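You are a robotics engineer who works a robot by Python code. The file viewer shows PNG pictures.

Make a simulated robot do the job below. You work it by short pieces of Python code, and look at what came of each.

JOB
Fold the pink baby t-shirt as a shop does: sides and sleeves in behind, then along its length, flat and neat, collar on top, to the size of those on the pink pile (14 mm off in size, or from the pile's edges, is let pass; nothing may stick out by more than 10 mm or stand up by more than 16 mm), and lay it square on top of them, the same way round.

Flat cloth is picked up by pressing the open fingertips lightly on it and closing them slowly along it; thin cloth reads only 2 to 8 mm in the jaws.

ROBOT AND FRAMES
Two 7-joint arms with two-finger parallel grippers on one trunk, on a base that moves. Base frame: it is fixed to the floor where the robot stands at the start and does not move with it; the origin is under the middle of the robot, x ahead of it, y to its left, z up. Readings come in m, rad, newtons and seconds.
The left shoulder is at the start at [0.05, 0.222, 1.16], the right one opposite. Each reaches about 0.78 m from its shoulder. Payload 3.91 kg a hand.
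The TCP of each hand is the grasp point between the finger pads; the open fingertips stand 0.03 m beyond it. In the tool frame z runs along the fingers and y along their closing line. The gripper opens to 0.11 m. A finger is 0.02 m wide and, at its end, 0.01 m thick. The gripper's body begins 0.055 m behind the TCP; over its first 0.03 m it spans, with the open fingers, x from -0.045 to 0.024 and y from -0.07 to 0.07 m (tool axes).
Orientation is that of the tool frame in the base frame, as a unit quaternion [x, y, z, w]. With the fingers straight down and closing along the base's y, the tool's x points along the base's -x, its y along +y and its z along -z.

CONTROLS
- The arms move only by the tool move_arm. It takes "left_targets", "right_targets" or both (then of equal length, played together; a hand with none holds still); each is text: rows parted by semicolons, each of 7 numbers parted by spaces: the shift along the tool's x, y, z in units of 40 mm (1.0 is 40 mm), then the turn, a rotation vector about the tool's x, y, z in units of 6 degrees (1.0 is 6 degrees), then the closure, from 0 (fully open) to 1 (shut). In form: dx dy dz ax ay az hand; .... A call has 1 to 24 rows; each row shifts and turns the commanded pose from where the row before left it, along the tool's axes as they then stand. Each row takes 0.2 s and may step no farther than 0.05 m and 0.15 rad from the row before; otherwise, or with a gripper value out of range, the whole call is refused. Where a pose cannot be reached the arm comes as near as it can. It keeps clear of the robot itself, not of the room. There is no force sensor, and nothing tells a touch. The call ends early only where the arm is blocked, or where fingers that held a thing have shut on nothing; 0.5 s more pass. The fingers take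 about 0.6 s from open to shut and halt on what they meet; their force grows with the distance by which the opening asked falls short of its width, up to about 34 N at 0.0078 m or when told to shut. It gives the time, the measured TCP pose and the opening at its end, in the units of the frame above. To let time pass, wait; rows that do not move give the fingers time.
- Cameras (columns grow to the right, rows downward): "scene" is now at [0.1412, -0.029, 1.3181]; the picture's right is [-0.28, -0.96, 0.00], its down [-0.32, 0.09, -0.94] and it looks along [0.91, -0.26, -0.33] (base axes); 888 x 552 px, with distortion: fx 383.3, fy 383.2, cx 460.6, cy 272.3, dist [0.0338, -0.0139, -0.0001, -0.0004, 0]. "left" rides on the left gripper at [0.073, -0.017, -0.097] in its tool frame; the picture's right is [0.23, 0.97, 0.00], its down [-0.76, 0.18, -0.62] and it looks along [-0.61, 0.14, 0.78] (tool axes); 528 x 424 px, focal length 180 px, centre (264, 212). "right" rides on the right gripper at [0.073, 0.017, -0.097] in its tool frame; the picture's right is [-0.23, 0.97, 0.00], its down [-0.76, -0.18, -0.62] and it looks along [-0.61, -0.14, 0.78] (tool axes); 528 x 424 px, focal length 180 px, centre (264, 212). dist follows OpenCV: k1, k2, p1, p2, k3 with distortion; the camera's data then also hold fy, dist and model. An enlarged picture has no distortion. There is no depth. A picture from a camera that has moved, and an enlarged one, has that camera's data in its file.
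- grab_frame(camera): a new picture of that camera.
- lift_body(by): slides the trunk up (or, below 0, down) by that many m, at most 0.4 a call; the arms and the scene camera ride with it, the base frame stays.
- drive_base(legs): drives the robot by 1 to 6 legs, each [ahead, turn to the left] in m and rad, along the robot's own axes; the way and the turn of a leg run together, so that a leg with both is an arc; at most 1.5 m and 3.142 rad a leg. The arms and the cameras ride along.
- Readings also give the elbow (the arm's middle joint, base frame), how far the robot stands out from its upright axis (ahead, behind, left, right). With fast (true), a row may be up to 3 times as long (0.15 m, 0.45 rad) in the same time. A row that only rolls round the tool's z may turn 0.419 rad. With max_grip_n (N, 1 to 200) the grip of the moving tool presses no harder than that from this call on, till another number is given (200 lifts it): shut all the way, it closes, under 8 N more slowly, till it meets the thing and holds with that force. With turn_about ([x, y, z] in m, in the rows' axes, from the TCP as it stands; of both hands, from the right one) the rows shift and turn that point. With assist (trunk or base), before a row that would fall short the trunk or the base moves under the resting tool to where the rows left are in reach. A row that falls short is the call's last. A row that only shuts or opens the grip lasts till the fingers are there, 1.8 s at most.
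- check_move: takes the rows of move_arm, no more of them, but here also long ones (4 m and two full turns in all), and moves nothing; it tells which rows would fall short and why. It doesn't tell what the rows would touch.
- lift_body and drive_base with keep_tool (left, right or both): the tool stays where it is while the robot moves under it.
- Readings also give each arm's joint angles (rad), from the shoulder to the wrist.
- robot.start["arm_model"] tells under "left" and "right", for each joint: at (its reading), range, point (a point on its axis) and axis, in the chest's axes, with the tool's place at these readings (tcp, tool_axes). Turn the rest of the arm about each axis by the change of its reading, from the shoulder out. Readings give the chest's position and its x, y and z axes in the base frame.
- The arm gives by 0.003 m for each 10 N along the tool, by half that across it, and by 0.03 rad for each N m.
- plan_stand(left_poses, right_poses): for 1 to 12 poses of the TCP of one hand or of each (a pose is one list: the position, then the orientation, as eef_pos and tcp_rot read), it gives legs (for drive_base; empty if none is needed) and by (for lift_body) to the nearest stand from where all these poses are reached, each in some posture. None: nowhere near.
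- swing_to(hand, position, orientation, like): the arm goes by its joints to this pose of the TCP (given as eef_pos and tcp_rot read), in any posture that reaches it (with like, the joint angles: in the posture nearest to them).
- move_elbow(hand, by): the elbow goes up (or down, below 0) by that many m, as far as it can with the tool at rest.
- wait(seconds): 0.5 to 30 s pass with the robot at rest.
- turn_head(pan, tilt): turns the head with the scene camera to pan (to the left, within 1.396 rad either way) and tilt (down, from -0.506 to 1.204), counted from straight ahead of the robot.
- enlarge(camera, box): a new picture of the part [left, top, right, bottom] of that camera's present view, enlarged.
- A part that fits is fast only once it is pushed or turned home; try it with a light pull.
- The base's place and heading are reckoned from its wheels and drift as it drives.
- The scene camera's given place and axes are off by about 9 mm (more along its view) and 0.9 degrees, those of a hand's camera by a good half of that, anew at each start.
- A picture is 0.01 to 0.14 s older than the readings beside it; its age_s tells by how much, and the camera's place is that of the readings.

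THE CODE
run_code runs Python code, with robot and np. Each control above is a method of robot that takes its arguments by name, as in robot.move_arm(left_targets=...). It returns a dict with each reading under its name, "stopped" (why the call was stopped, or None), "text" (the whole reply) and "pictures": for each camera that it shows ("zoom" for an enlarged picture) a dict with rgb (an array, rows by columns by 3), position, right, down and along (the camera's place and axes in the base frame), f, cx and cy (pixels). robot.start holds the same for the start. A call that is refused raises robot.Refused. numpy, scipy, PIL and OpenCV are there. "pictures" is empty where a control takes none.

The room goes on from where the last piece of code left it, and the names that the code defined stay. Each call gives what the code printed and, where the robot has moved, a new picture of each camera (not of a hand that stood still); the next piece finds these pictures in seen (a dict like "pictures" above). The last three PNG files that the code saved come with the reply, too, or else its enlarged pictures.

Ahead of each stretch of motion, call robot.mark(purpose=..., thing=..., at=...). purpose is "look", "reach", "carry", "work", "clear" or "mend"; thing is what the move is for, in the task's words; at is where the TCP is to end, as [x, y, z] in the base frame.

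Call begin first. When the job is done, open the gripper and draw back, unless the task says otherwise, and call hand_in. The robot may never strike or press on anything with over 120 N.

Request:
begin()

```text
The code runs in /workdir/runs/start0.
clock: 0.0
left_eef_pos: [0.366, 0.1417, 0.7765]
left_tcp_rot: [0.0, 1.0, 0.0, 0.001]
left_finger_gap: 0.1101
left_joint angles: [0.133, 0.033, -0.297, 1.874, 0.075, -1.99, 0.323]
left_elbow: [0.108, 0.226, 0.868]
right_eef_pos: [0.3738, -0.2772, 1.1174]
right_tcp_rot: [0.001, 1.0, 0.001, -0.001]
right_finger_gap: 0.1101
right_joint angles: [-0.408, 2.243, 0.625, 1.957, -0.962, 1.445, -2.45]
right_elbow: [0.142, -0.448, 1.332]
trunk travel left (down, up): [-0.402, 0.08]
robot x, y, heading: [-0.0006, 0.0026, 0.0]
stands out: [0.42, 0.29, 0.29, 0.52]
chest position: [0.0001, -0.0, 1.1601]
chest axes: [[1.0, 0.0, 0.0], [0.0, 1.0, 0.0], [0.0, 0.0, 1.0]]
head pan, tilt: [-0.279, 0.339]
at 0 s; pictures: scene, right, left
```

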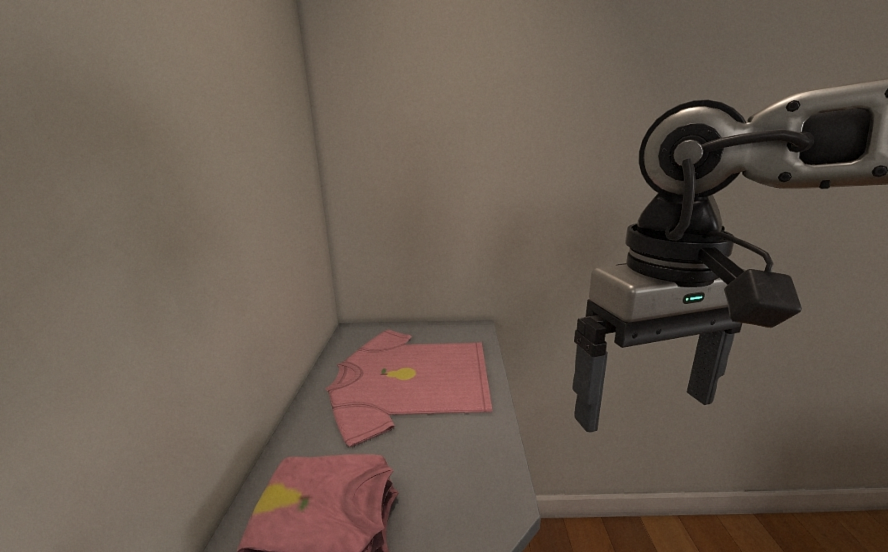

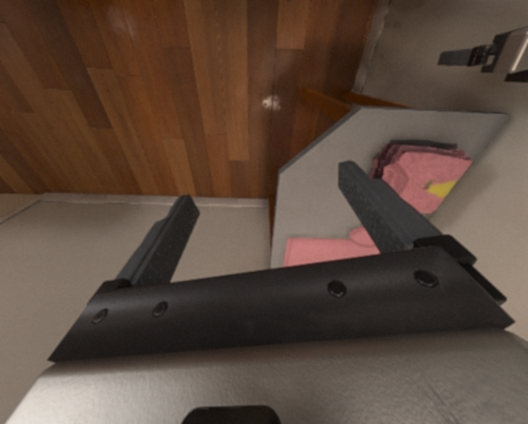

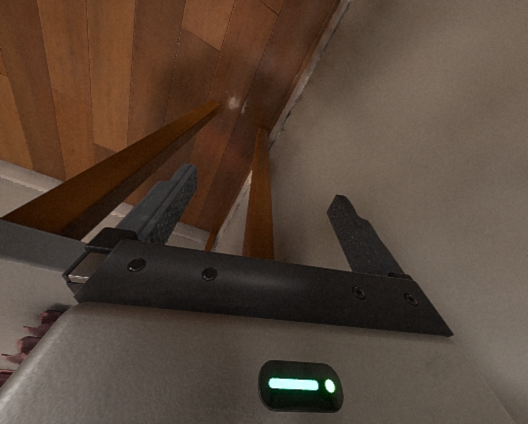

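```python
import json
s=robot.start
for k,v in s.items():
    if k=='pictures':
        for c,p in v.items():
            print(c,{kk:(vv.shape if kk=='rgb' else vv) for kk,vv in p.items()})
    else: print(k,':',v)
r=robot.enlarge(camera='scene',box=[200,300,580,552])
print({kk:(vv.shape if kk=='rgb' else vv) for kk,vv in r['pictures']['zoom'].items()})
```

```text
stopped : None
text : clock: 0.0
left_eef_pos: [0.366, 0.1417, 0.7765]
left_tcp_rot: [0.0, 1.0, 0.0, 0.001]
left_finger_gap: 0.1101
left_joint angles: [0.133, 0.033, -0.297, 1.874, 0.075, -1.99, 0.323]
left_elbow: [0.108, 0.226, 0.868]
right_eef_pos: [0.3738, -0.2772, 1.1174]
right_tcp_rot: [0.001, 1.0, 0.001, -0.001]
right_finger_gap: 0.1101
right_joint angles: [-0.408, 2.243, 0.625, 1.957, -0.962, 1.445, -2.45]
right_elbow: [0.142, -0.448, 1.332]
trunk travel left (down, up): [-0.402, 0.08]
robot x, y, heading: [-0.0006, 0.0026, 0.0]
stands out: [0.42, 0.29, 0.29, 0.52]
chest position: [0.0001, -0.0, 1.1601]
chest axes: [[1.0, 0.0, 0.0], [0.0, 1.0, 0.0], [0.0, 0.0, 1.0]]
head pan, tilt: [-0.279, 0.339]
clock : 0.0
left_eef_pos : [0.366, 0.1417, 0.7765]
left_tcp_rot : [0.0, 1.0, 0.0, 0.001]
left_finger_gap : 0.1101
left_joint angles : [0.133, 0.033, -0.297, 1.874, 0.075, -1.99, 0.323]
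left_elbow : [0.108, 0.226, 0.868]
right_eef_pos : [0.3738, -0.2772, 1.1174]
right_tcp_rot : [0.001, 1.0, 0.001, -0.001]
right_finger_gap : 0.1101
right_joint angles : [-0.408, 2.243, 0.625, 1.957, -0.962, 1.445, -2.45]
right_elbow : [0.142, -0.448, 1.332]
trunk travel left (down, up) : [-0.402, 0.08]
robot x, y, heading : [-0.0006, 0.0026, 0.0]
stands out : [0.42, 0.29, 0.29, 0.52]
chest position : [0.0001, -0.0, 1.1601]
chest axes : [[1.0, 0.0, 0.0], [0.0, 1.0, 0.0], [0.0, 0.0, 1.0]]
head pan, tilt : [-0.279, 0.339]
scene {'position': array([ 0.1412, -0.029 ,  1.3181]), 'right': array([-0.2752, -0.9614,  0.    ]), 'down': array([-0.3188,  0.0913, -0.9434]), 'along': array([ 0.907 , -0.2597, -0.3317]), 'f': 383.3, 'cx': 460.6, 'cy': 272.3, 'fy': 383.2, 'dist': array([ 0.0338, -0.0139, -0.0001, -0.0004,  0.    ]), 'model': 'radial', 'age_s': 0.046, 'rgb': (552, 888, 3)}
right {'position': array([ 0.3005, -0.2599,  1.2142]), 'right': array([2.289e-01, 9.734e-01, 8.000e-04]), 'down': array([ 0.7634, -0.18  ,  0.6203]), 'along': array([ 0.604 , -0.1414, -0.7843]), 'f': 180.0, 'cx': 264.0, 'cy': 212.0, 'age_s': 0.024, 'rgb': (424, 528, 3)}
left {'position': array([0.2927, 0.1247, 0.8729]), 'right': array([-2.270e-01,  9.739e-01,  2.000e-04]), 'down': array([0.762 , 0.1776, 0.6228]), 'along': array([ 0.6064,  0.1416, -0.7824]), 'f': 180.0, 'cx': 264.0, 'cy': 212.0, 'age_s': 0.051, 'rgb': (424, 528, 3)}
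arm_model : {'left': {'at': [0.13177, 0.03281, -0.2974, 1.87413, 0.07557, -1.9888, 0.32219], 'range': [[-1.15192, 2.96706], [-0.40143, 2.56563], [-2.56563, 2.56563], [0.03491, 2.51327], [-2.86234, 2.86234], [-2.00713, 2.00713], [-3.00197, 3.00197]], 'point': [[0.05, 0.1578, 0.0], [0.05, 0.2222, 0.0], [0.0617, 0.2252, -0.0885], [0.1081, 0.2261, -0.2925], [0.1961, 0.1983, -0.2733], [0.3658, 0.1417, -0.1936], [0.3659, 0.1417, -0.2486]], 'axis': [[0.0, -1.0, 0.0], [0.9913, 0.0, 0.1314], [-0.1314, -0.0327, 0.9908], [-0.2863, -0.9556, -0.0695], [-0.8665, 0.2892, -0.4069], [-0.3164, -0.9486, -0.0005], [-0.0011, -0.0002, 1.0]], 'slides': [False, False, False, False, False, False, False], 'tcp': [0.366, 0.1417, -0.3836], 'tool_axes': [[-1.0, -0.0002, -0.0011], [-0.0002, 1.0, 0.0002], [0.0011, 0.0002, -1.0]]}, 'right': {'at': [-0.40928, 2.2431, 0.62465, 1.95669, -0.96133, 1.44566, -2.45009], 'range': [[-1.15192, 2.96706], [-0.40143, 2.56563], [-2.56563, 2.56563], [0.03491, 2.51327], [-2.86234, 2.86234], [-2.00713, 2.00713], [-3.00197, 3.00197]], 'point': [[0.05, -0.1578, 0.0], [0.05, -0.2222, 0.0], [0.0721, -0.2921, 0.051], [0.1423, -0.4478, 0.172], [0.2243, -0.4013, 0.1718], [0.3741, -0.2776, 0.1473], [0.374, -0.2775, 0.0923]], 'axis': [[0.0, -1.0, 0.0], [-0.9174, 0.0, 0.3979], [0.2478, -0.7824, 0.5714], [-0.284, 0.5052, 0.8149], [0.7649, 0.6319, -0.1251], [-0.6366, 0.7712, 0.0025], [-0.0018, 0.0018, -1.0]], 'slides': [False, False, False, False, False, False, False], 'tcp': [0.3738, -0.2772, -0.0427], 'tool_axes': [[-1.0, 0.0014, 0.0018], [0.0014, 1.0, 0.0018], [-0.0018, 0.0018, -1.0]]}}
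{'position': array([ 0.1412, -0.029 ,  1.3181]), 'right': array([-0.2752, -0.9614,  0.    ]), 'down': array([-0.3188,  0.0913, -0.9434]), 'along': array([ 0.907 , -0.2597, -0.3317]), 'f': 847.5, 'cx': 596.6, 'cy': -60.6, 'age_s': 0.046, 'rgb': (549, 888, 3)}
at 0 s; pictures: 002_zoom.png
```

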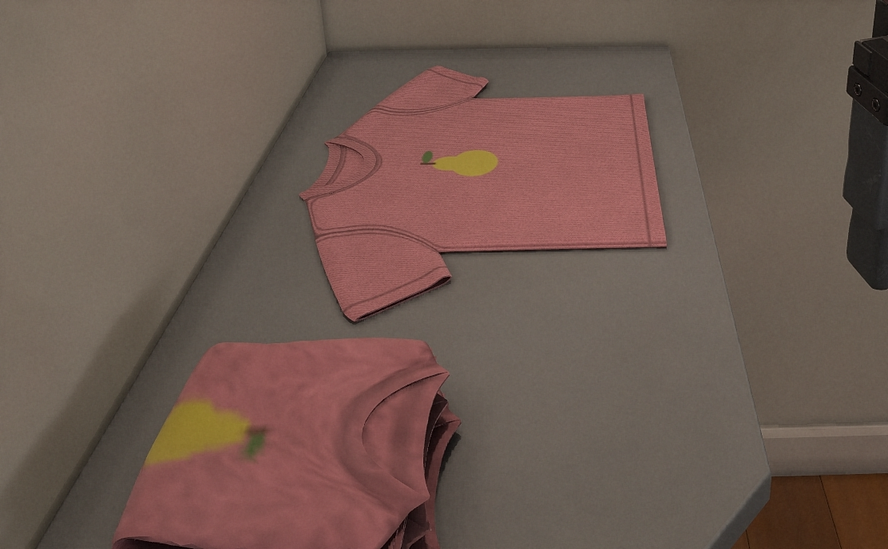

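```python
robot.mark(purpose="look", thing="pink baby t-shirt and pink pile", at=[0.366,0.1417,0.7765])
r=robot.turn_head(pan=-0.12,tilt=0.75)
print(r['text'])
```

```text
clock: 1.3
left_eef_pos: [0.366, 0.1418, 0.7765]
left_tcp_rot: [0.0, 1.0, 0.0, 0.001]
left_finger_gap: 0.1101
left_joint angles: [0.133, 0.033, -0.297, 1.874, 0.075, -1.988, 0.323]
left_elbow: [0.108, 0.226, 0.868]
right_eef_pos: [0.3738, -0.2772, 1.1174]
right_tcp_rot: [0.001, 1.0, 0.001, -0.001]
right_finger_gap: 0.1101
right_joint angles: [-0.408, 2.243, 0.625, 1.957, -0.962, 1.445, -2.45]
right_elbow: [0.142, -0.448, 1.332]
trunk travel left (down, up): [-0.402, 0.08]
robot x, y, heading: [-0.0006, 0.0026, 0.0]
stands out: [0.42, 0.29, 0.29, 0.52]
chest position: [0.0001, -0.0, 1.1601]
chest axes: [[1.0, 0.0, 0.0], [0.0, 1.0, 0.0], [0.0, 0.0, 1.0]]
head pan, tilt: [-0.122, 0.75]
at 1 s; pictures: scene
```

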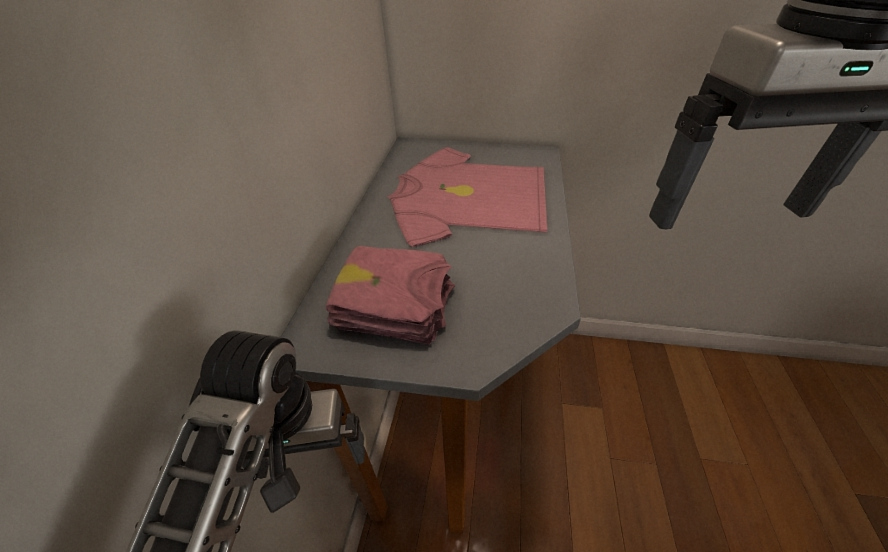

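```python
import cv2
from PIL import Image
from scipy.spatial.transform import Rotation as Rot
np.set_printoptions(precision=4,suppress=True,linewidth=150)
def ray(p,u,v):
    if 'dist' in p and p.get('dist') is not None:
        K=np.array([[p['f'],0,p['cx']],[0,p.get('fy',p['f']),p['cy']],[0,0,1.]])
        x,y=cv2.undistortPoints(np.array([[[u,v]]],float),K,np.array(p['dist'],float))[0,0]
    else:
        x,y=(u-p['cx'])/p['f'],(v-p['cy'])/p['f']
    d=np.array(p['along'])+x*np.array(p['right'])+y*np.array(p['down'])
    return np.array(p['position']),d/np.linalg.norm(d)
def onz(p,u,v,z):
    o,d=ray(p,u,v); return o+d*(z-o[2])/d[2]
def proj(p,X):
    X=np.atleast_2d(np.array(X,float))-p['position']
    x=X@p['right']/(X@p['along']); y=X@p['down']/(X@p['along'])
    if 'dist' in p and p.get('dist') is not None:
        k1,k2,p1,p2,k3=p['dist']; r2=x*x+y*y
        rad=1+k1*r2+k2*r2*r2+k3*r2**3
        x,y=x*rad+2*p1*x*y+p2*(r2+2*x*x), y*rad+p1*(r2+2*y*y)+2*p2*x*y
    return np.stack([p['cx']+p['f']*x,p['cy']+p.get('fy',p['f'])*y],1)
def tri(obs):
    A=np.zeros((3,3));b=np.zeros(3);rs=[]
    for p,u,v in obs:
        o,d=ray(p,u,v);M=np.eye(3)-np.outer(d,d);A+=M;b+=M@o;rs.append((o,M))
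    X=np.linalg.solve(A,b)
    return X,[float(np.linalg.norm(M@(X-o))) for o,M in rs]
def save(p,name,scale=1):
    im=Image.fromarray(p['rgb'] if isinstance(p,dict) else p)
    if scale!=1: im=im.resize((int(im.width*scale),int(im.height*scale)),Image.LANCZOS)
    im.save(name)
P={}
P['s0']=robot.start['pictures']['scene'];P['r0']=robot.start['pictures']['right'];P['l0']=robot.start['pictures']['left']
P['s1']=seen['scene']
P['z_shirt']=robot.enlarge(camera='scene',box=[370,125,590,262])['pictures']['zoom']
P['z_pile']=robot.enlarge(camera='scene',box=[290,230,500,360])['pictures']['zoom']
P['z_r']=robot.enlarge(camera='right',box=[260,80,528,295])['pictures']['zoom']
```

```text
at 1 s; pictures: 005_zoom.png, 006_zoom.png, 007_zoom.png
```

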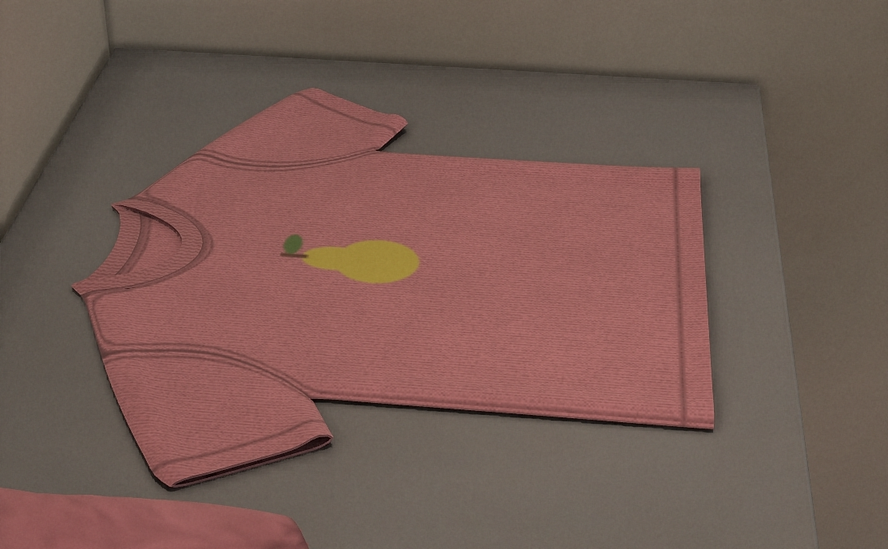

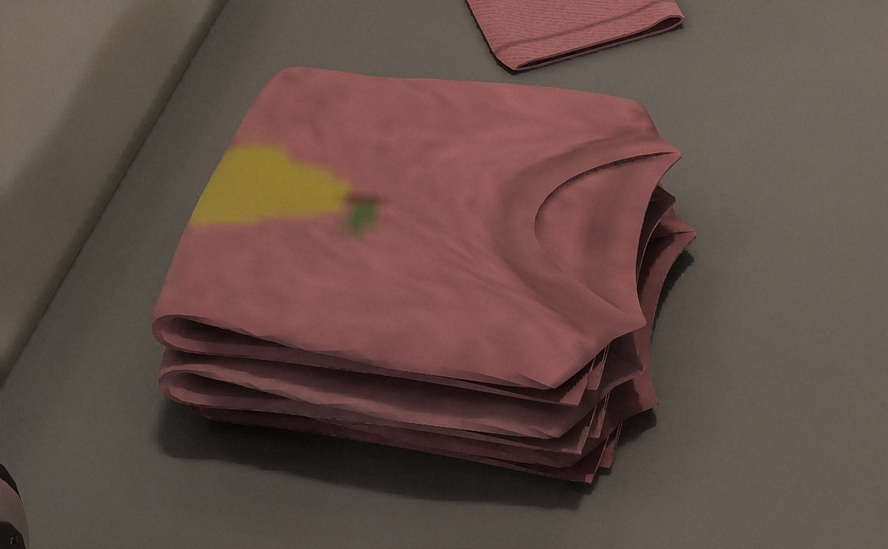

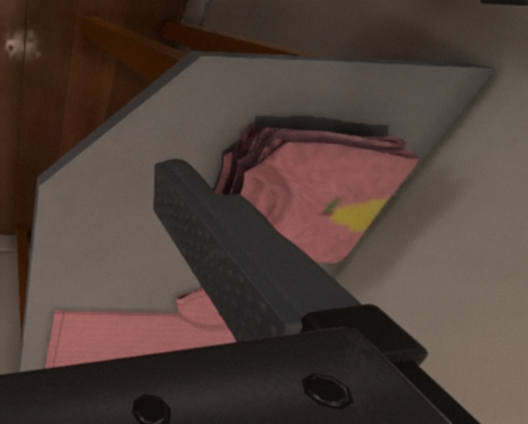

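```python
P['z_tab']=robot.enlarge(camera='scene',box=[420,290,620,414])['pictures']['zoom']
print(tri([(P['s1'],479,391),(P['z_r'],200,56)]))
print(tri([(P['s1'],580,319),(P['z_r'],40,183)]))
print(tri([(P['z_shirt'],714,429),(P['z_r'],54,312)]))
print(tri([(P['z_shirt'],333,437),(P['z_r'],177,299)]))
print('leaf',tri([(P['z_pile'],360,216),(P['z_r'],331,206)]))
print('pile corner',tri([(P['z_pile'],556,388),(P['z_r'],287,143)]))
print('pile corner',tri([(P['z_pile'],154,322),(P['z_r'],416,158)]))
```

```text
(array([ 0.4113, -0.0726,  0.7788]), [0.0008655337142633208, 0.0008655337142631339])
(array([ 0.5234, -0.265 ,  0.7739]), [0.003441939202252664, 0.0034419392022528466])
(array([ 0.7908, -0.2868,  0.7581]), [0.00037279757305978877, 0.0003727975730595539])
(array([ 0.7888, -0.0741,  0.7747]), [0.0003293176494912996, 0.000329317649491301])
leaf (array([0.5996, 0.0729, 0.8349]), [0.0010080685924769711, 0.001008068592476845])
pile corner (array([0.5029, 0.0012, 0.8357]), [0.0010379537656698367, 0.0010379537656698544])
pile corner (array([0.5548, 0.1463, 0.8334]), [0.0015835344338898498, 0.0015835344338897804])
at 1 s; pictures: 008_zoom.png
```

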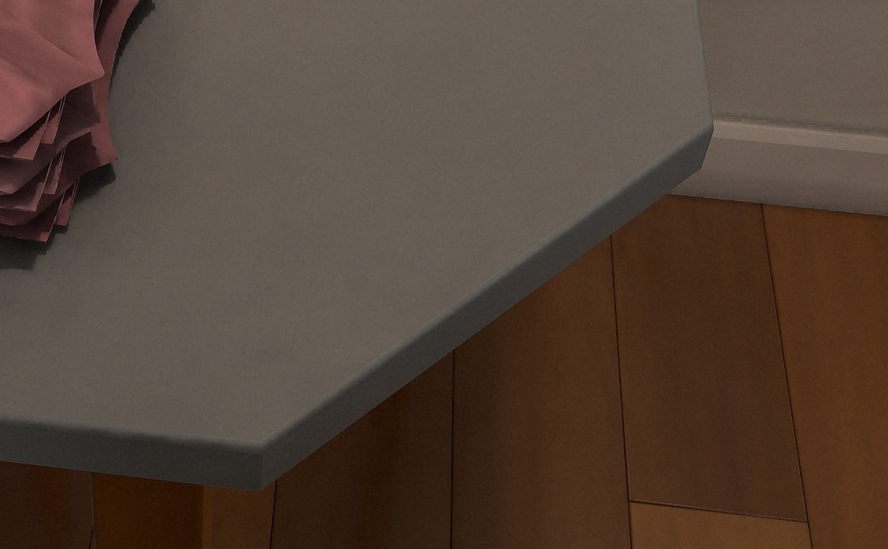

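```python
def topview(ps,z,x0,x1,y0,y1,res=0.001,grid=0.05,frame=None):
    # image: up = +x, left = +y ; frame=(origin xy, angle)
    xs=np.arange(x1,x0,-res); ys=np.arange(y1,y0,-res)
    X,Y=np.meshgrid(xs,ys,indexing='ij')
    Xw,Yw=X,Y
    if frame is not None:
        o,a=frame; Xw=o[0]+np.cos(a)*X-np.sin(a)*Y; Yw=o[1]+np.sin(a)*X+np.cos(a)*Y
    pts=np.stack([Xw.ravel(),Yw.ravel(),np.full(X.size,z)],1)
    out=np.zeros(X.shape+(3,),np.uint8)
    for p in ps:
        uv=proj(p,pts).reshape(X.shape+(2,)).astype(np.float32)
        front=(((pts-p['position'])@p['along'])>0.02).reshape(X.shape)
        im=cv2.remap(p['rgb'],uv[...,0],uv[...,1],cv2.INTER_LINEAR)
        h,w=p['rgb'].shape[:2]
        m=front&(uv[...,0]>=0)&(uv[...,0]<w-1)&(uv[...,1]>=0)&(uv[...,1]<h-1)
        out[m]=im[m]
    out=np.clip(out.astype(float)*1.35,0,255).astype(np.uint8)
    if grid:
        ov=out.copy()
        for gx in np.arange(np.ceil(x0/grid)*grid,x1,grid):
            r=int(round((x1-gx)/res)); cv2.line(ov,(0,r),(out.shape[1],r),(0,255,255),1)
        for gy in np.arange(np.ceil(y0/grid)*grid,y1,grid):
            c=int(round((y1-gy)/res)); cv2.line(ov,(c,0),(c,out.shape[0]),(0,255,255),1)
        out=cv2.addWeighted(out,0.75,ov,0.25,0)
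        for gx in np.arange(np.ceil(x0/grid)*grid,x1,grid):
            r=int(round((x1-gx)/res)); cv2.putText(out,'%.2f'%gx,(2,r-2),0,0.4,(255,255,255),1)
        for gy in np.arange(np.ceil(y0/grid)*grid,y1,grid):
            c=int(round((y1-gy)/res)); cv2.putText(out,'%.2f'%gy,(c+2,12),0,0.35,(255,255,255),1)
    return out
save(topview([P['s1'],P['z_shirt'],P['z_pile']],0.77,0.2,1.45,-0.6,0.45,res=0.00125,grid=0.1),'top.png')
for n,(u,v) in dict(A=(479,391),B=(580,319),C=(560,146),D=(398,137),E=(293,371)).items(): print(n,onz(P['s1'],u,v,0.77))
for n,(u,v) in dict(hemN=(714,429),hemF=(700,169),pitN=(314,398),pitF=(378,151),colN=(73,287),colF=(113,206),slN1=(172,486),slN2=(333,437),slF1=(316,88),slF2=(408,122),shN=(103,358),shF=(196,152)).items(): print(n,onz(P['z_shirt'],u,v,0.774))
# floor lines
for n,(u,v) in dict(f1=(585,336),f2=(885,367),lf=(385,450),lf2=(362,525),leg1=(378,520),leg2=(455,540)).items(): print(n,onz(P['s1'],u,v,0.0))
```

```text
A [ 0.4172 -0.0733  0.77  ]
B [ 0.5303 -0.266   0.77  ]
C [ 1.1829 -0.4386  0.77  ]
D [1.3057 0.0398 0.77  ]
E [0.4852 0.2002 0.77  ]
hemN [ 0.7712 -0.2784  0.774 ]
hemF [ 1.0546 -0.3519  0.774 ]
pitN [ 0.8255 -0.0675  0.774 ]
pitF [ 1.1066 -0.1392  0.774 ]
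colN [0.9566 0.0662 0.774 ]
colF [1.0526 0.0419 0.774 ]
slN1 [0.758  0.0125 0.774 ]
slN2 [ 0.7891 -0.0742  0.774 ]
slF1 [ 1.2091 -0.1065  0.774 ]
slF2 [ 1.1471 -0.1659  0.774 ]
shN [0.8786 0.048  0.774 ]
shF [ 1.1205 -0.0149  0.774 ]
f1 [ 1.0456 -0.6416  0.    ]
f2 [ 0.7702 -1.7164  0.    ]
lf [ 0.6815  0.1682 -0.    ]
lf2 [0.4809 0.2276 0.    ]
leg1 [0.4874 0.1831 0.    ]
leg2 [ 0.4127 -0.0304  0.    ]
at 1 s; pictures: top.png
```

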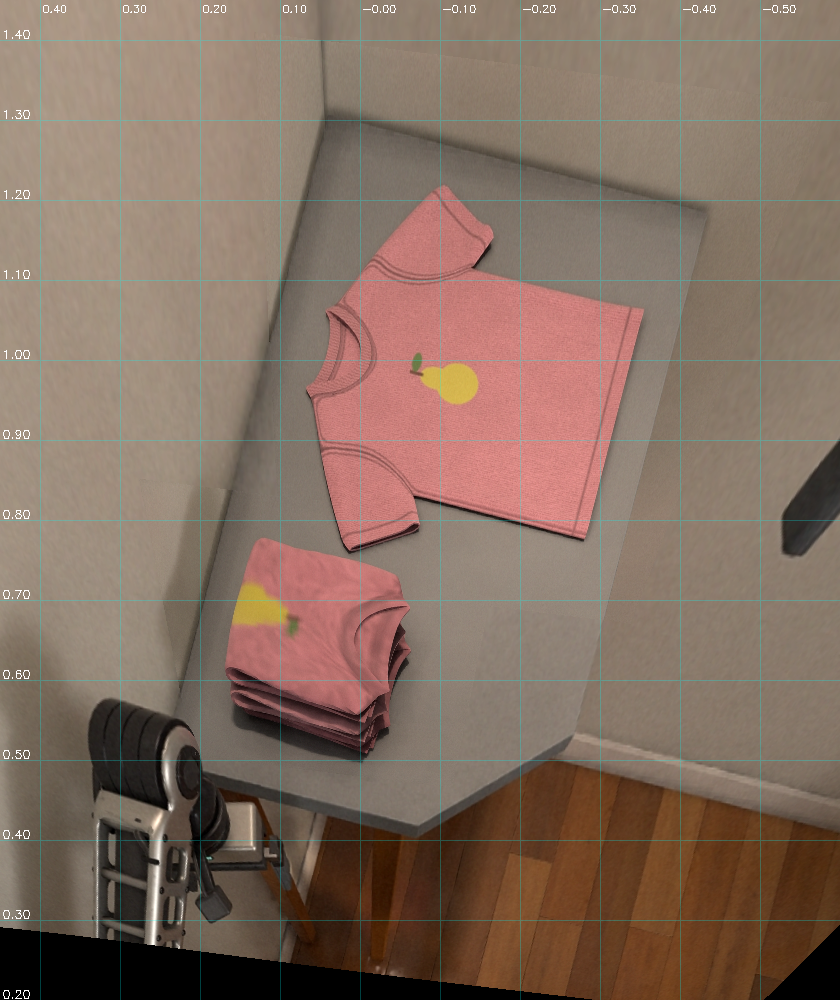

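```python
import time,datetime
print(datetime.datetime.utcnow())
robot.mark(purpose="look", thing="floor on the way to the table's long side", at=[0.366,0.1417,0.7765])
r=robot.turn_head(pan=-0.6,tilt=1.2)
P['s2']=r['pictures']['scene']
print({k:v for k,v in P['s2'].items() if k!='rgb'})
save(topview([P['s2']],0.0,-0.6,1.4,-1.6,0.6,res=0.0025,grid=0.2),'floor.png')
```

```text
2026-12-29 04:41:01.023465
Traceback (most recent call last):
  File "code6", line 6, in <module>
    P['s2']=r['pictures']['scene']
            ~~~~~~~~~~~~~^^^^^^^^^
KeyError: 'scene'
at 3 s; pictures: scene
```

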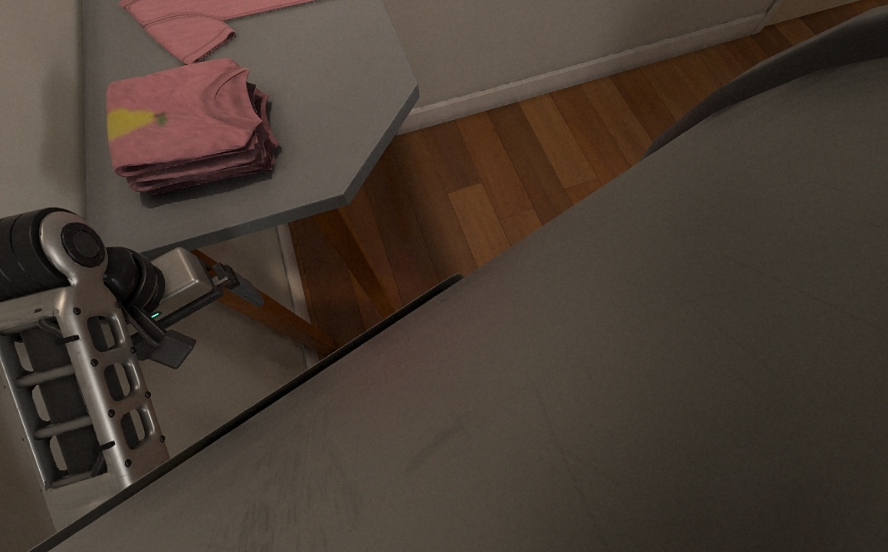

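```python
P['s2']=seen['scene']
a=topview([P['r0']],0.0,-0.4,1.4,-1.6,0.6,res=0.0025,grid=0.2);save(a,'floor_r.png')
a=topview([P['l0']],0.0,-0.4,1.4,-1.6,0.6,res=0.0025,grid=0.2);save(a,'floor_l.png')
a=topview([P['s2']],0.0,-0.4,1.4,-1.6,0.6,res=0.0025,grid=0.2);save(a,'floor_s.png')
print([m for m in dir(robot) if not m.startswith('_')])
```

```text
['Refused', 'start']
at 3 s; pictures: floor_r.png, floor_l.png, floor_s.png
```

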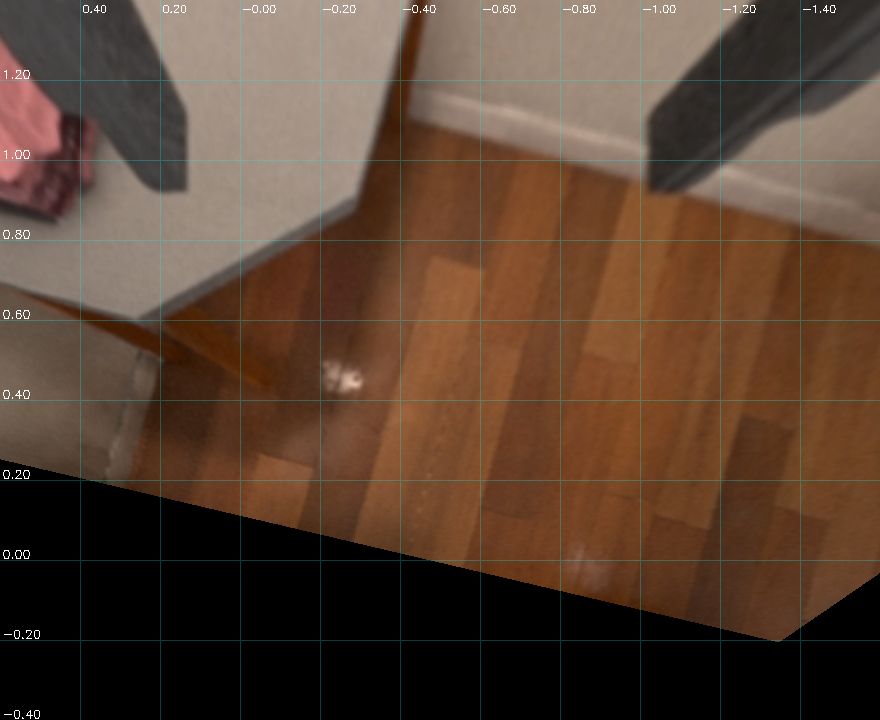

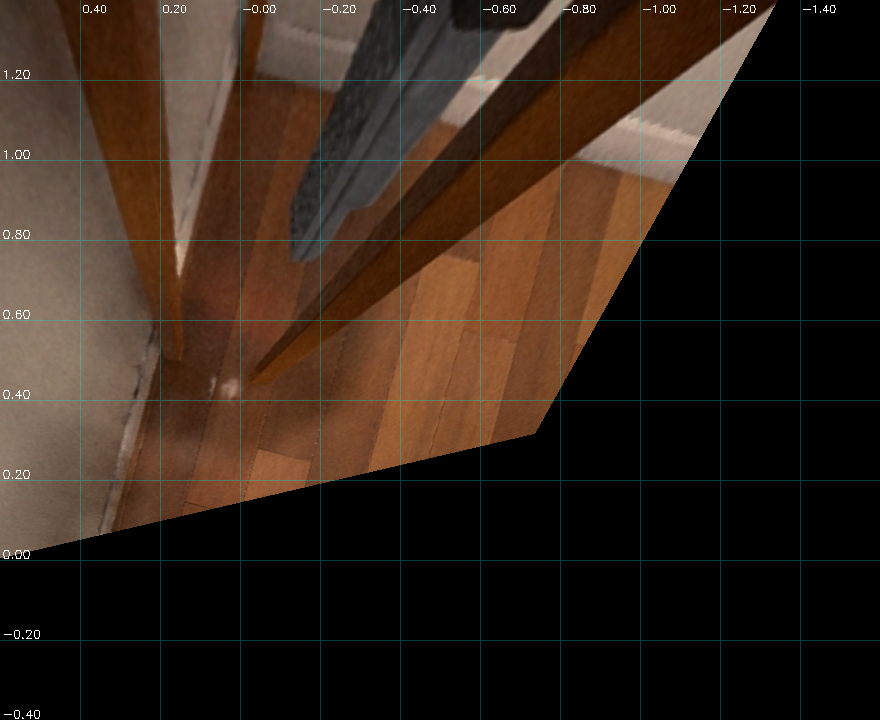

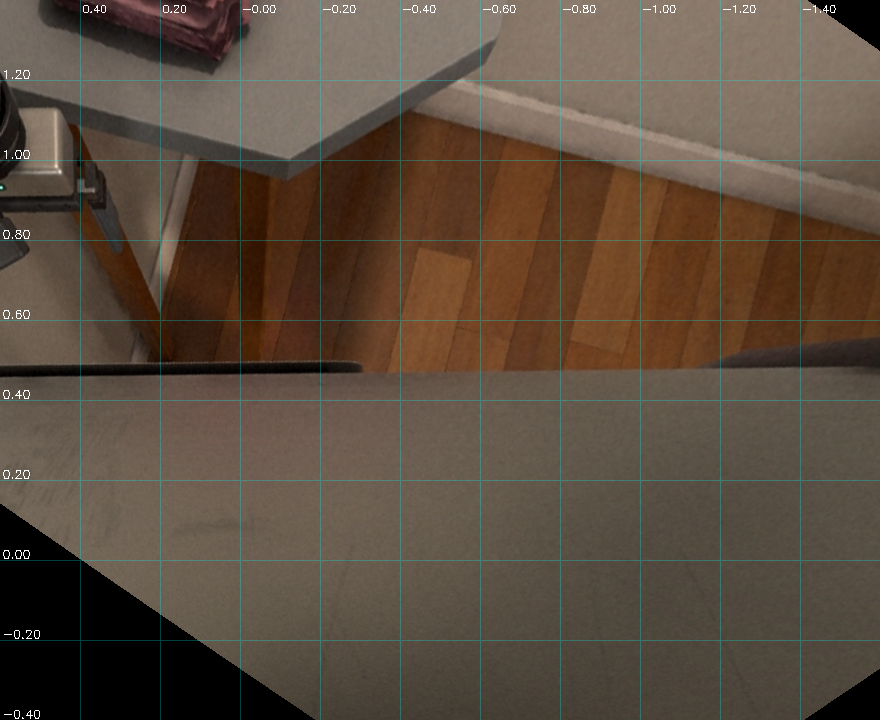

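```python
from scipy.optimize import least_squares
AM=robot.start['arm_model']
def fk(hand,q,full=False):
    m=AM[hand]; R=np.eye(3); t=np.zeros(3); pts=[];axs=[]
    for i in range(7):
        a=np.array(m['axis'][i],float);a/=np.linalg.norm(a);p=np.array(m['point'][i],float)
        pts.append(R@p+t);axs.append(R@a)
        th=q[i]-m['at'][i];K=np.array([[0,-a[2],a[1]],[a[2],0,-a[0]],[-a[1],a[0],0]])
        Ri=np.eye(3)+np.sin(th)*K+(1-np.cos(th))*K@K
        t=R@(p-Ri@p)+t;R=R@Ri
    tcp=R@np.array(m['tcp'])+t; Rt=R@np.array(m['tool_axes']).T
    return (tcp,Rt,np.array(pts),np.array(axs)) if full else (tcp,Rt)
for h in('left','right'):
    t,R,pts,axs=fk(h,np.zeros(7),True);print(h,t,'\n',R,'\n',pts,'\n',axs)
print(P['s2']['position'],P['s1']['position'],P['s0']['position'])
r=robot.check_move(left_targets="0 0 -6 0 0 0 0")
print(r)
```

```text
left [ 0.05    0.2221 -0.7755] 
 [[-1.     -0.0001  0.0001]
 [-0.0001  1.     -0.0001]
 [-0.0001 -0.0001 -1.    ]] 
 [[ 0.05    0.1578  0.    ]
 [ 0.05    0.2222  0.    ]
 [ 0.05    0.2223 -0.0893]
 [ 0.0701  0.2222 -0.2976]
 [ 0.05    0.2222 -0.3897]
 [ 0.05    0.2222 -0.5855]
 [ 0.0501  0.2222 -0.6405]] 
 [[ 0.     -1.      0.    ]
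 [ 1.      0.      0.    ]
 [-0.0001  0.0001  1.    ]
 [ 0.0001 -1.      0.0001]
 [-0.0001  0.0001  1.    ]
 [ 0.0001 -1.      0.0001]
 [-0.0001  0.0001  1.    ]]
right [ 0.0501 -0.2221 -0.7756] 
 [[-1.      0.     -0.0001]
 [ 0.      1.     -0.    ]
 [ 0.0001 -0.     -1.    ]] 
 [[ 0.05   -0.1578  0.    ]
 [ 0.05   -0.2222  0.    ]
 [ 0.05   -0.2222 -0.0893]
 [ 0.07   -0.2222 -0.2977]
 [ 0.0501 -0.2222 -0.3898]
 [ 0.0501 -0.2222 -0.5856]
 [ 0.0501 -0.2222 -0.6406]] 
 [[ 0.     -1.      0.    ]
 [-1.      0.     -0.    ]
 [ 0.     -0.     -1.    ]
 [-0.     -1.      0.    ]
 [-0.0001 -0.0001 -1.    ]
 [-0.     -1.      0.    ]
 [-0.0001 -0.     -1.    ]]
[ 0.0901 -0.0343  1.2419] [ 0.1316 -0.0113  1.2768] [ 0.1412 -0.029   1.3181]
{'stopped': None, 'text': 'every row is in reach', 'every row is in reach': '', 'pictures': {}}
at 3 s; pictures: scene
```

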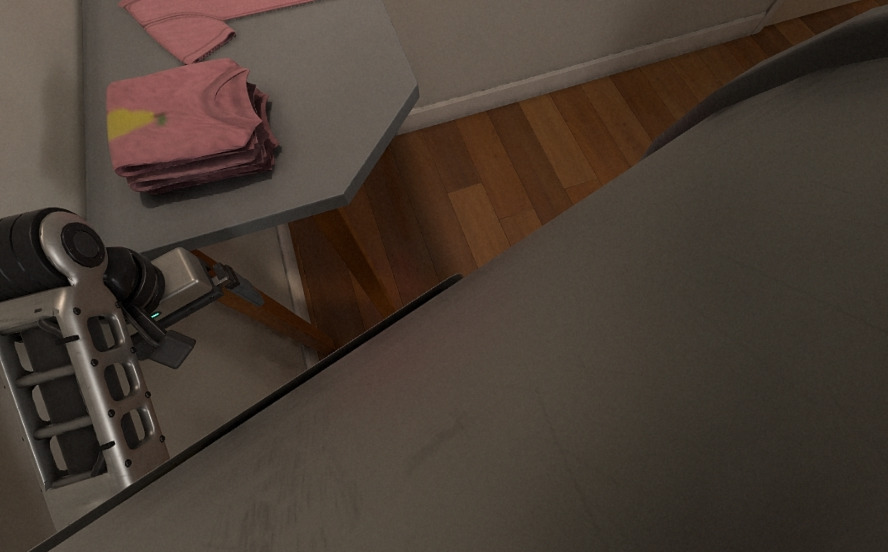

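```python
def Rz(a): return Rot.from_euler('z',a,degrees=True).as_matrix()
def Ry(a): return Rot.from_euler('y',a,degrees=True).as_matrix()
def Rx(a): return Rot.from_euler('x',a,degrees=True).as_matrix()
DOWN=np.diag([-1.,1,-1])
SG={'left':1,'right':-1}
def swivel(hand,pts):
    S,E,W=pts[1],pts[3],pts[5];n=(W-S)/np.linalg.norm(W-S)
    d=np.array([0,0,-1.]);d=d-n*(d@n);d/=np.linalg.norm(d);o=np.cross(n,d)*SG[hand]
    e=E-S;return np.degrees(np.arctan2(e@o,e@d))
def ik(hand,p,R,sw,q0=None):
    lo,hi=np.array(AM[hand]['range']).T
    def f(q):
        t,Rt,pts,_=fk(hand,q,True)
        return np.r_[(t-p)*10,Rot.from_matrix(R.T@Rt).as_rotvec(),((swivel(hand,pts)-sw+180)%360-180)/57.3*0.2]
    best=None
    seeds=[q0] if q0 is not None else [[0.6,np.radians(sw)*0.7,0,1.3,a,b,0] for a,b in((0,-1.5),(1.2*SG[hand],-1.5),(-1.2*SG[hand],-1.5))]
    for s in seeds:
        r=least_squares(f,np.clip(s,lo+0.021,hi-0.021),bounds=(lo+0.02,hi-0.02),max_nfev=60)
        if best is None or r.cost<best.cost:best=r
        if r.cost<1e-6:break
    return best.x,np.sqrt(2*best.cost)
def feas(hand,pT,RT,stand,zc=1.16,sws=(0,20,40,60,80,100,120)):
    Rb=Rz(stand[2]);o=np.array([stand[0],stand[1],zc])
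    p=Rb.T@(np.array(pT)-o);R=Rb.T@RT;out=[]
    W=p-R[:,2]*0.19;D=np.linalg.norm(W-np.array([0.05,0.2222*SG[hand],0]))
    if D<0.587:
      for sw in sws:
        q,e=ik(hand,p,R,sw)
        if e<0.01:
            E=Rb@fk(hand,q,True)[2][3]+o;out.append('%d:E(%.2f,%.2f,%.2f)j5 %.1f j6 %.1f j7 %.1f'%(sw,*E,*q[4:]))
    return 'D=%.3f '%D+' | '.join(out)
for h in ('left','right'): print(h,swivel(h,fk(h,AM[h]['at'],True)[2]))
st=(-0.75,0.42,18)
for zc in (1.10,1.2):
  print('zc',zc)
  print('R grip',feas('right',[-0.105,0.206,0.80],DOWN,st,zc,(0,30,60)))
  print('L grip',feas('left',[-0.425,0.206,0.80],DOWN,st,zc,(0,30,60)))
st=(-0.75,0.42,25);zc=1.24
print('R hang',feas('right',[-0.16,0.21,1.14],Ry(-30)@DOWN,st,zc,(0,30,60,90)))
print('L hang',feas('left',[-0.48,0.21,1.14],Ry(-0)@DOWN,st,zc,(0,30,60,90,120)))
zc=1.16
print('R lay',feas('right',[-0.16,0.50,0.80],Rx(-30)@DOWN,st,zc,(0,30,60,90)))
print('L lay',feas('left',[-0.48,0.50,0.80],Rx(-30)@DOWN,st,zc,(0,30,60,90,120)))
```

```text
left 4.643644546245382
right 116.74643344583477
zc 1.1
R grip D=0.540 0:E(-0.39,0.22,0.93)j5 0.0 j6 -1.8 j7 -0.0 | 30:E(-0.39,0.16,0.95)j5 0.5 j6 -1.8 j7 0.2 | 60:E(-0.38,0.12,0.99)j5 1.0 j6 -1.6 j7 0.4
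L grip D=0.571 
zc 1.2
R grip D=0.569 0:E(-0.39,0.22,1.03)j5 0.0 j6 -1.5 j7 -0.0 | 30:E(-0.39,0.18,1.04)j5 0.5 j6 -1.5 j7 0.1 | 60:E(-0.38,0.15,1.06)j5 1.0 j6 -1.4 j7 0.2
L grip D=0.598 
R hang D=0.363 60:E(-0.42,0.02,1.16)j5 1.0 j6 -1.8 j7 0.8 | 90:E(-0.44,-0.01,1.27)j5 1.3 j6 -1.4 j7 0.9
L hang D=0.545 
R lay D=0.606 
L lay D=0.377 0:E(-0.75,0.64,0.87)j5 0.5 j6 -1.9 j7 0.3 | 30:E(-0.72,0.74,0.89)j5 0.9 j6 -1.6 j7 0.7 | 60:E(-0.66,0.82,0.96)j5 1.2 j6 -1.2 j7 0.9 | 90:E(-0.60,0.84,1.06)j5 1.4 j6 -0.8 j7 1.0 | 120:E(-0.55,0.80,1.15)j5 1.6 j6 -0.4 j7 1.1
at 3 s; pictures: none, as the robot has not moved
```

```python
L1=np.hypot(0.2976,0.02);L2=np.hypot(0.2879,0.02)
def ry(a):
    c,s=np.cos(a),np.sin(a);return np.array([[c,0,s],[0,1,0],[-s,0,c]])
def aik(hand,p,R,sws):
    sg=SG[hand];S=np.array([0.05,0.2222*sg,0]);W=p-R[:,2]*0.19-S;D=np.linalg.norm(W)
    if D>0.583 or D<0.15:return []
    bend=np.pi-np.arccos((L1**2+L2**2-D*D)/(2*L1*L2))
    q4=bend+np.arctan2(0.02,0.2976)+np.arctan2(0.02,0.2879)
    e0=np.array([0.02,0,-0.2976]);w0=e0+ry(-q4)@np.array([-0.02,0,-0.2879])
    n0=w0/np.linalg.norm(w0);m0=e0-n0*(e0@n0);rad=np.linalg.norm(m0);m0/=rad;F0=np.stack([n0,m0,np.cross(n0,m0)],1)
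    n=W/D;d=np.array([0,0,-1.]);d=d-n*(d@n);d/=np.linalg.norm(d);o=np.cross(n,d)*sg
    lo,hi=np.array(AM[hand]['range']).T;out=[]
    for sw in sws:
        m=d*np.cos(np.radians(sw))+o*np.sin(np.radians(sw))
        Rs=np.stack([n,m,np.cross(n,m)],1)@F0.T
        b=np.arcsin(-Rs[1,2]);a=np.arctan2(Rs[0,2],Rs[2,2]);c=np.arctan2(Rs[1,0],Rs[1,1])
        Rw=(Rs@ry(-q4)).T@R@DOWN.T
        be=np.arccos(np.clip(Rw[2,2],-1,1));al=np.arctan2(Rw[1,2],Rw[0,2]);ga=np.arctan2(Rw[2,1],-Rw[2,0])
        wr=lambda x:(x+np.pi)%(2*np.pi)-np.pi
        for (a1,b1,c1) in((a,b,c),(wr(a+np.pi),wr(np.pi-b),wr(c+np.pi))):
          for (x,y,z) in((al,be,ga),(wr(al+np.pi),-be,wr(ga+np.pi))):
            q=np.array([-a1,b1*sg,c1,q4,x,-y,z]);mg=min((q-lo).min(),(hi-q).min())
            if mg>0.03: out.append((sw,q,S+Rs@e0,mg,D))
    return out
t,R=fk('right',AM['right']['at']);print(aik('right',t,R,[116.746]))
def sols(hand,pT,RT,stand,zc,sws=range(-10,151,10)):
    Rb=Rz(stand[2]);o=np.array([stand[0],stand[1],zc])
    res=[]
    for sw,q,E,mg,D in aik(hand,Rb.T@(np.array(pT)-o),Rb.T@RT,sws):
        Ew=Rb@E+o
        if Ew[1]<0.09 or (Ew[0]>-0.56 and Ew[2]<0.86):continue
        if abs(E[1])<0.17 and E[0]<0.19:continue
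        res.append((sw,q,Ew,mg,D))
    return res
def summ(res):
    if not res:return '--'
    s=sorted(set(r[0] for r in res));return '%d..%d D%.2f'%(s[0],s[-1],res[0][4])
def scan(poses,Xs,Ys,Hs,Zs):
    for X in Xs:
      for Y in Ys:
        for H in Hs:
          for Z in Zs:
            o=[]
            for h,p,R in poses:
                r=sols(h,p,R,(X,Y,H),Z)
                if not r:break
                o.append(summ(r))
            else: print(X,Y,H,Z,o)
print('right line, right far');scan([('right',[-0.105,0.206,0.80],DOWN),('left',[-0.425,0.206,0.80],DOWN)],(-0.8,-0.75,-0.7),(0.36,0.42,0.48),range(-30,40,10),(1.12,))
print('right line, left far');scan([('left',[-0.105,0.206,0.80],DOWN),('right',[-0.425,0.206,0.80],DOWN)],(-0.8,-0.75,-0.7),(0.36,0.42,0.48,0.54),range(-70,10,10),(1.12,))
print('left line, right far');scan([('right',[-0.105,0.38,0.80],DOWN),('left',[-0.425,0.38,0.80],DOWN)],(-0.8,-0.75,),(0.36,0.42,0.48),range(-30,50,10),(1.12,))
print('left line, left far');scan([('left',[-0.105,0.38,0.80],DOWN),('right',[-0.425,0.38,0.80],DOWN)],(-0.8,-0.75,),(0.42,0.48,0.54),range(-60,10,10),(1.12,))
```

```text
[(116.746, array([ 2.7318,  0.8984,  2.5164,  1.9562, -2.1802, -1.4457, -0.6916]), array([ 0.1424, -0.4477,  0.172 ]), np.float64(0.04926945828211915), np.float64(0.3603166151150957)), (116.746, array([2.7318, 0.8984, 2.5164, 1.9562, 0.9613, 1.4457, 2.45  ]), array([ 0.1424, -0.4477,  0.172 ]), np.float64(0.04926945828211915), np.float64(0.3603166151150957)), (116.746, array([-0.4098,  2.2432, -0.6252,  1.9562, -2.1802, -1.4457, -0.6916]), array([ 0.1424, -0.4477,  0.172 ]), np.float64(0.32240034765393366), np.float64(0.3603166151150957)), (116.746, array([-0.4098,  2.2432, -0.6252,  1.9562,  0.9613,  1.4457,  2.45  ]), array([ 0.1424, -0.4477,  0.172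 ]), np.float64(0.32240034765393366), np.float64(0.3603166151150957))]
right line, right far
-0.7 0.36 0 1.12 ['-10..140 D0.56', '30..110 D0.46']
right line, left far
-0.75 0.36 -50 1.12 ['-10..130 D0.53', '20..30 D0.48']
-0.75 0.42 -60 1.12 ['-10..130 D0.53', '40..100 D0.51']
-0.75 0.42 -50 1.12 ['-10..140 D0.56', '10..140 D0.48']
-0.75 0.48 -60 1.12 ['-10..140 D0.56', '30..120 D0.52']
-0.7 0.36 -60 1.12 ['30..150 D0.46', '30..30 D0.46']
-0.7 0.42 -70 1.12 ['30..150 D0.46', '50..80 D0.49']
-0.7 0.42 -60 1.12 ['-10..130 D0.49', '30..50 D0.46']
-0.7 0.42 -50 1.12 ['-10..130 D0.52', '40..150 D0.43']
-0.7 0.42 -40 1.12 ['-10..140 D0.56', '150..150 D0.40']
-0.7 0.48 -70 1.12 ['-10..130 D0.49', '40..110 D0.51']
-0.7 0.48 -60 1.12 ['-10..130 D0.53', '20..140 D0.48']
-0.7 0.48 -50 1.12 ['-10..140 D0.56', '30..150 D0.44']
-0.7 0.54 -70 1.12 ['-10..130 D0.53', '30..120 D0.53']
-0.7 0.54 -60 1.12 ['-10..140 D0.57', '10..150 D0.49']
left line, right far
-0.75 0.36 20 1.12 ['-10..140 D0.58', '40..140 D0.43']
-0.75 0.36 30 1.12 ['-10..140 D0.54', '30..120 D0.46']
-0.75 0.42 20 1.12 ['-10..140 D0.56', '30..110 D0.46']
-0.75 0.48 10 1.12 ['-10..140 D0.58', '20..110 D0.47']
left line, left far
-0.8 0.48 -40 1.12 ['-10..140 D0.58', '40..110 D0.51']
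-0.8 0.54 -50 1.12 ['-10..140 D0.57', '70..70 D0.53']
-0.75 0.42 -40 1.12 ['-10..130 D0.51', '40..90 D0.48']
-0.75 0.42 -30 1.12 ['-10..140 D0.55', '30..120 D0.45']
-0.75 0.48 -50 1.12 ['-10..130 D0.50', '50..80 D0.49']
-0.75 0.48 -40 1.12 ['-10..140 D0.54', '30..120 D0.46']
-0.75 0.48 -30 1.12 ['-10..140 D0.57', '40..140 D0.43']
-0.75 0.54 -50 1.12 ['-10..130 D0.53', '20..120 D0.48']
-0.75 0.54 -40 1.12 ['-10..140 D0.57', '30..140 D0.45']
at 3 s; pictures: none, as the robot has not moved
```

```python
TF=[np.array([1.3057,0.0398]),np.radians(75.5)]
def toT(p):
    p=np.array(p,float);c,s=np.cos(TF[1]),np.sin(TF[1]);d=p[...,:2]-TF[0]
    o=p.copy();o[...,0]=c*d[...,0]+s*d[...,1];o[...,1]=-s*d[...,0]+c*d[...,1];return o
def toB(p):
    p=np.array(p,float);c,s=np.cos(TF[1]),np.sin(TF[1])
    o=p.copy();o[...,0]=TF[0][0]+c*p[...,0]-s*p[...,1];o[...,1]=TF[0][1]+s*p[...,0]+c*p[...,1];return o
save(topview([P['s1'],P['z_pile']],0.835,-0.33,0.0,0.53,0.86,res=0.0004,grid=0.02,frame=TF),'pile_top.png')
save(topview([P['s1'],P['z_shirt']],0.774,-0.52,0.02,0.0,0.6,res=0.0007,grid=0.05,frame=TF),'shirt_top.png')
pz=robot.enlarge(camera='scene',box=[95,45,305,215])['pictures']['zoom'];P['z_pile2']=pz
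save(topview([P['s2'],pz],0.835,-0.33,0.0,0.53,0.86,res=0.0004,grid=0.02,frame=TF),'pile_top2.png')
```

```text
at 3 s; pictures: pile_top.png, shirt_top.png, pile_top2.png
```

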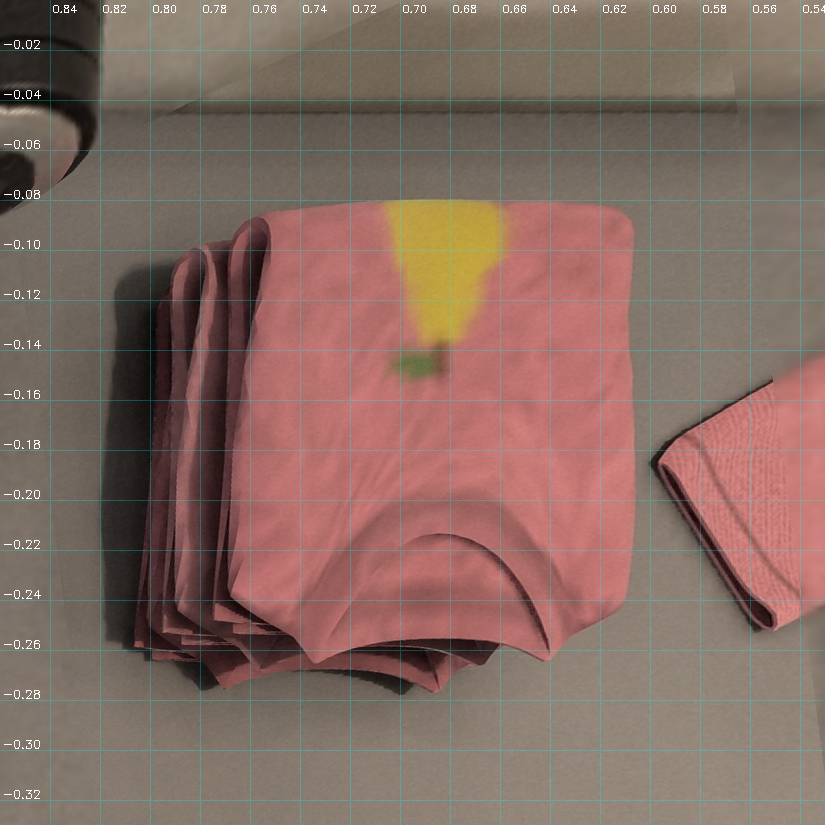

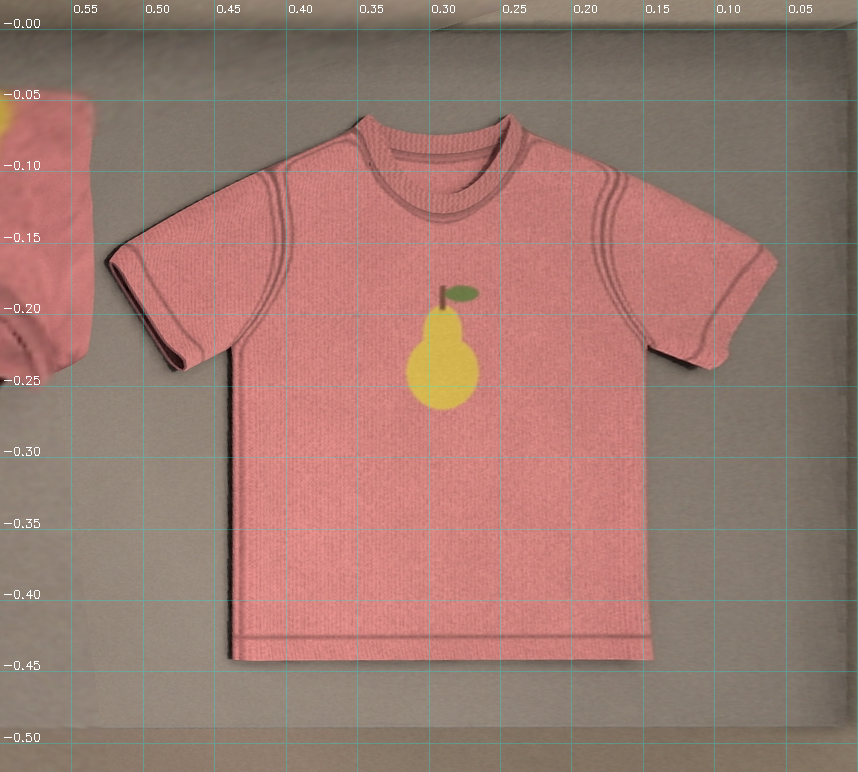

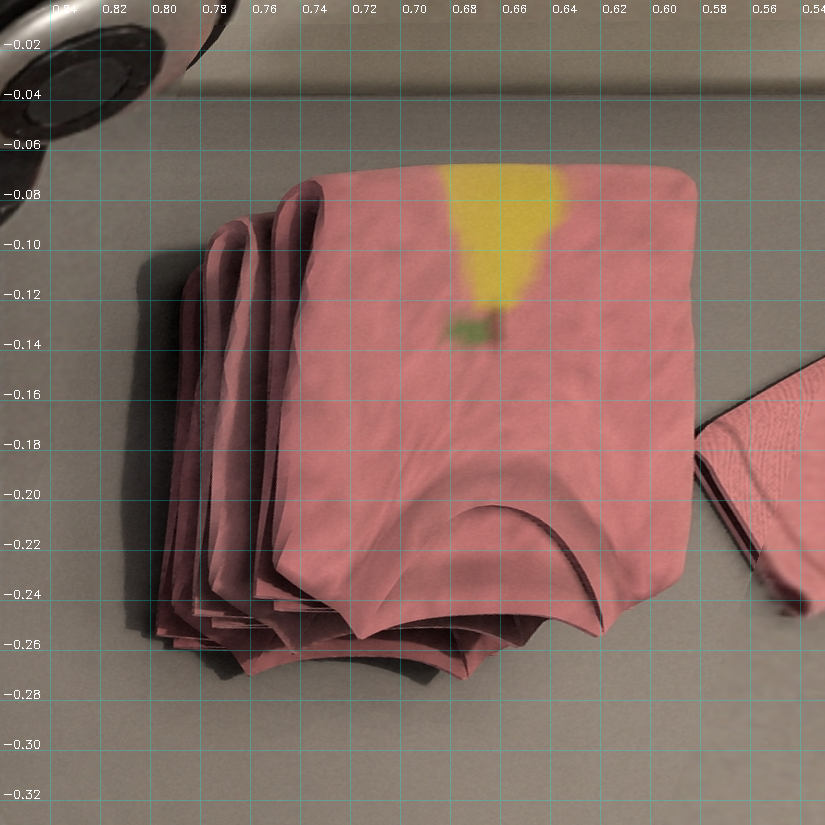

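```python
ST={}
def upd(r):
    for k,v in r.items():
        if k not in('pictures','text'):ST[k]=v
    if r.get('stopped'):print('STOPPED:',r['stopped'])
    return r
def standT():
    x,y,h=ST['robot x, y, heading'];p=toT([x,y]);return (p[0],p[1],np.degrees(h-TF[1]))
robot.mark(purpose="reach", thing="pink baby t-shirt", at=list(toB([-0.57,0.46,0.85])))
r=upd(robot.lift_body(by=0.07))
r=upd(robot.drive_base(legs=[[0.11,-np.radians(79.5)],[0.41,0],[0.33,np.radians(95)]]))
print(r['text']);print(standT())
r=upd(robot.turn_head(pan=0.6,tilt=0.65))
```

```text
clock: 14.1
left_eef_pos: [0.7213, -0.4289, 0.8463]
left_tcp_rot: [-0.108, 0.994, 0.0, 0.001]
left_finger_gap: 0.1101
left_joint angles: [0.133, 0.031, -0.298, 1.871, 0.075, -1.986, 0.323]
left_elbow: [0.451, -0.402, 0.938]
right_eef_pos: [0.8188, -0.8358, 1.1876]
right_tcp_rot: [-0.107, 0.994, 0.001, -0.001]
right_finger_gap: 0.1101
right_joint angles: [-0.412, 2.244, 0.625, 1.955, -0.962, 1.445, -2.45]
right_elbow: [0.629, -1.052, 1.403]
trunk travel left (down, up): [-0.472, 0.01]
robot x, y, heading: [0.3938, -0.6425, 0.217]
stands out: [0.42, 0.29, 0.29, 0.52]
chest position: [0.3938, -0.6454, 1.2304]
chest axes: [[0.9768, 0.2142, 0.0002], [-0.2142, 0.9768, 0.0], [-0.0002, 0.0, 1.0]]
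head pan, tilt: [-0.6, 1.199]
cut short: leg 3
(np.float64(-0.8888886607272282), np.float64(0.7120195564944511), np.float64(-63.06681584566113))
at 16 s; pictures: scene, right, left
```

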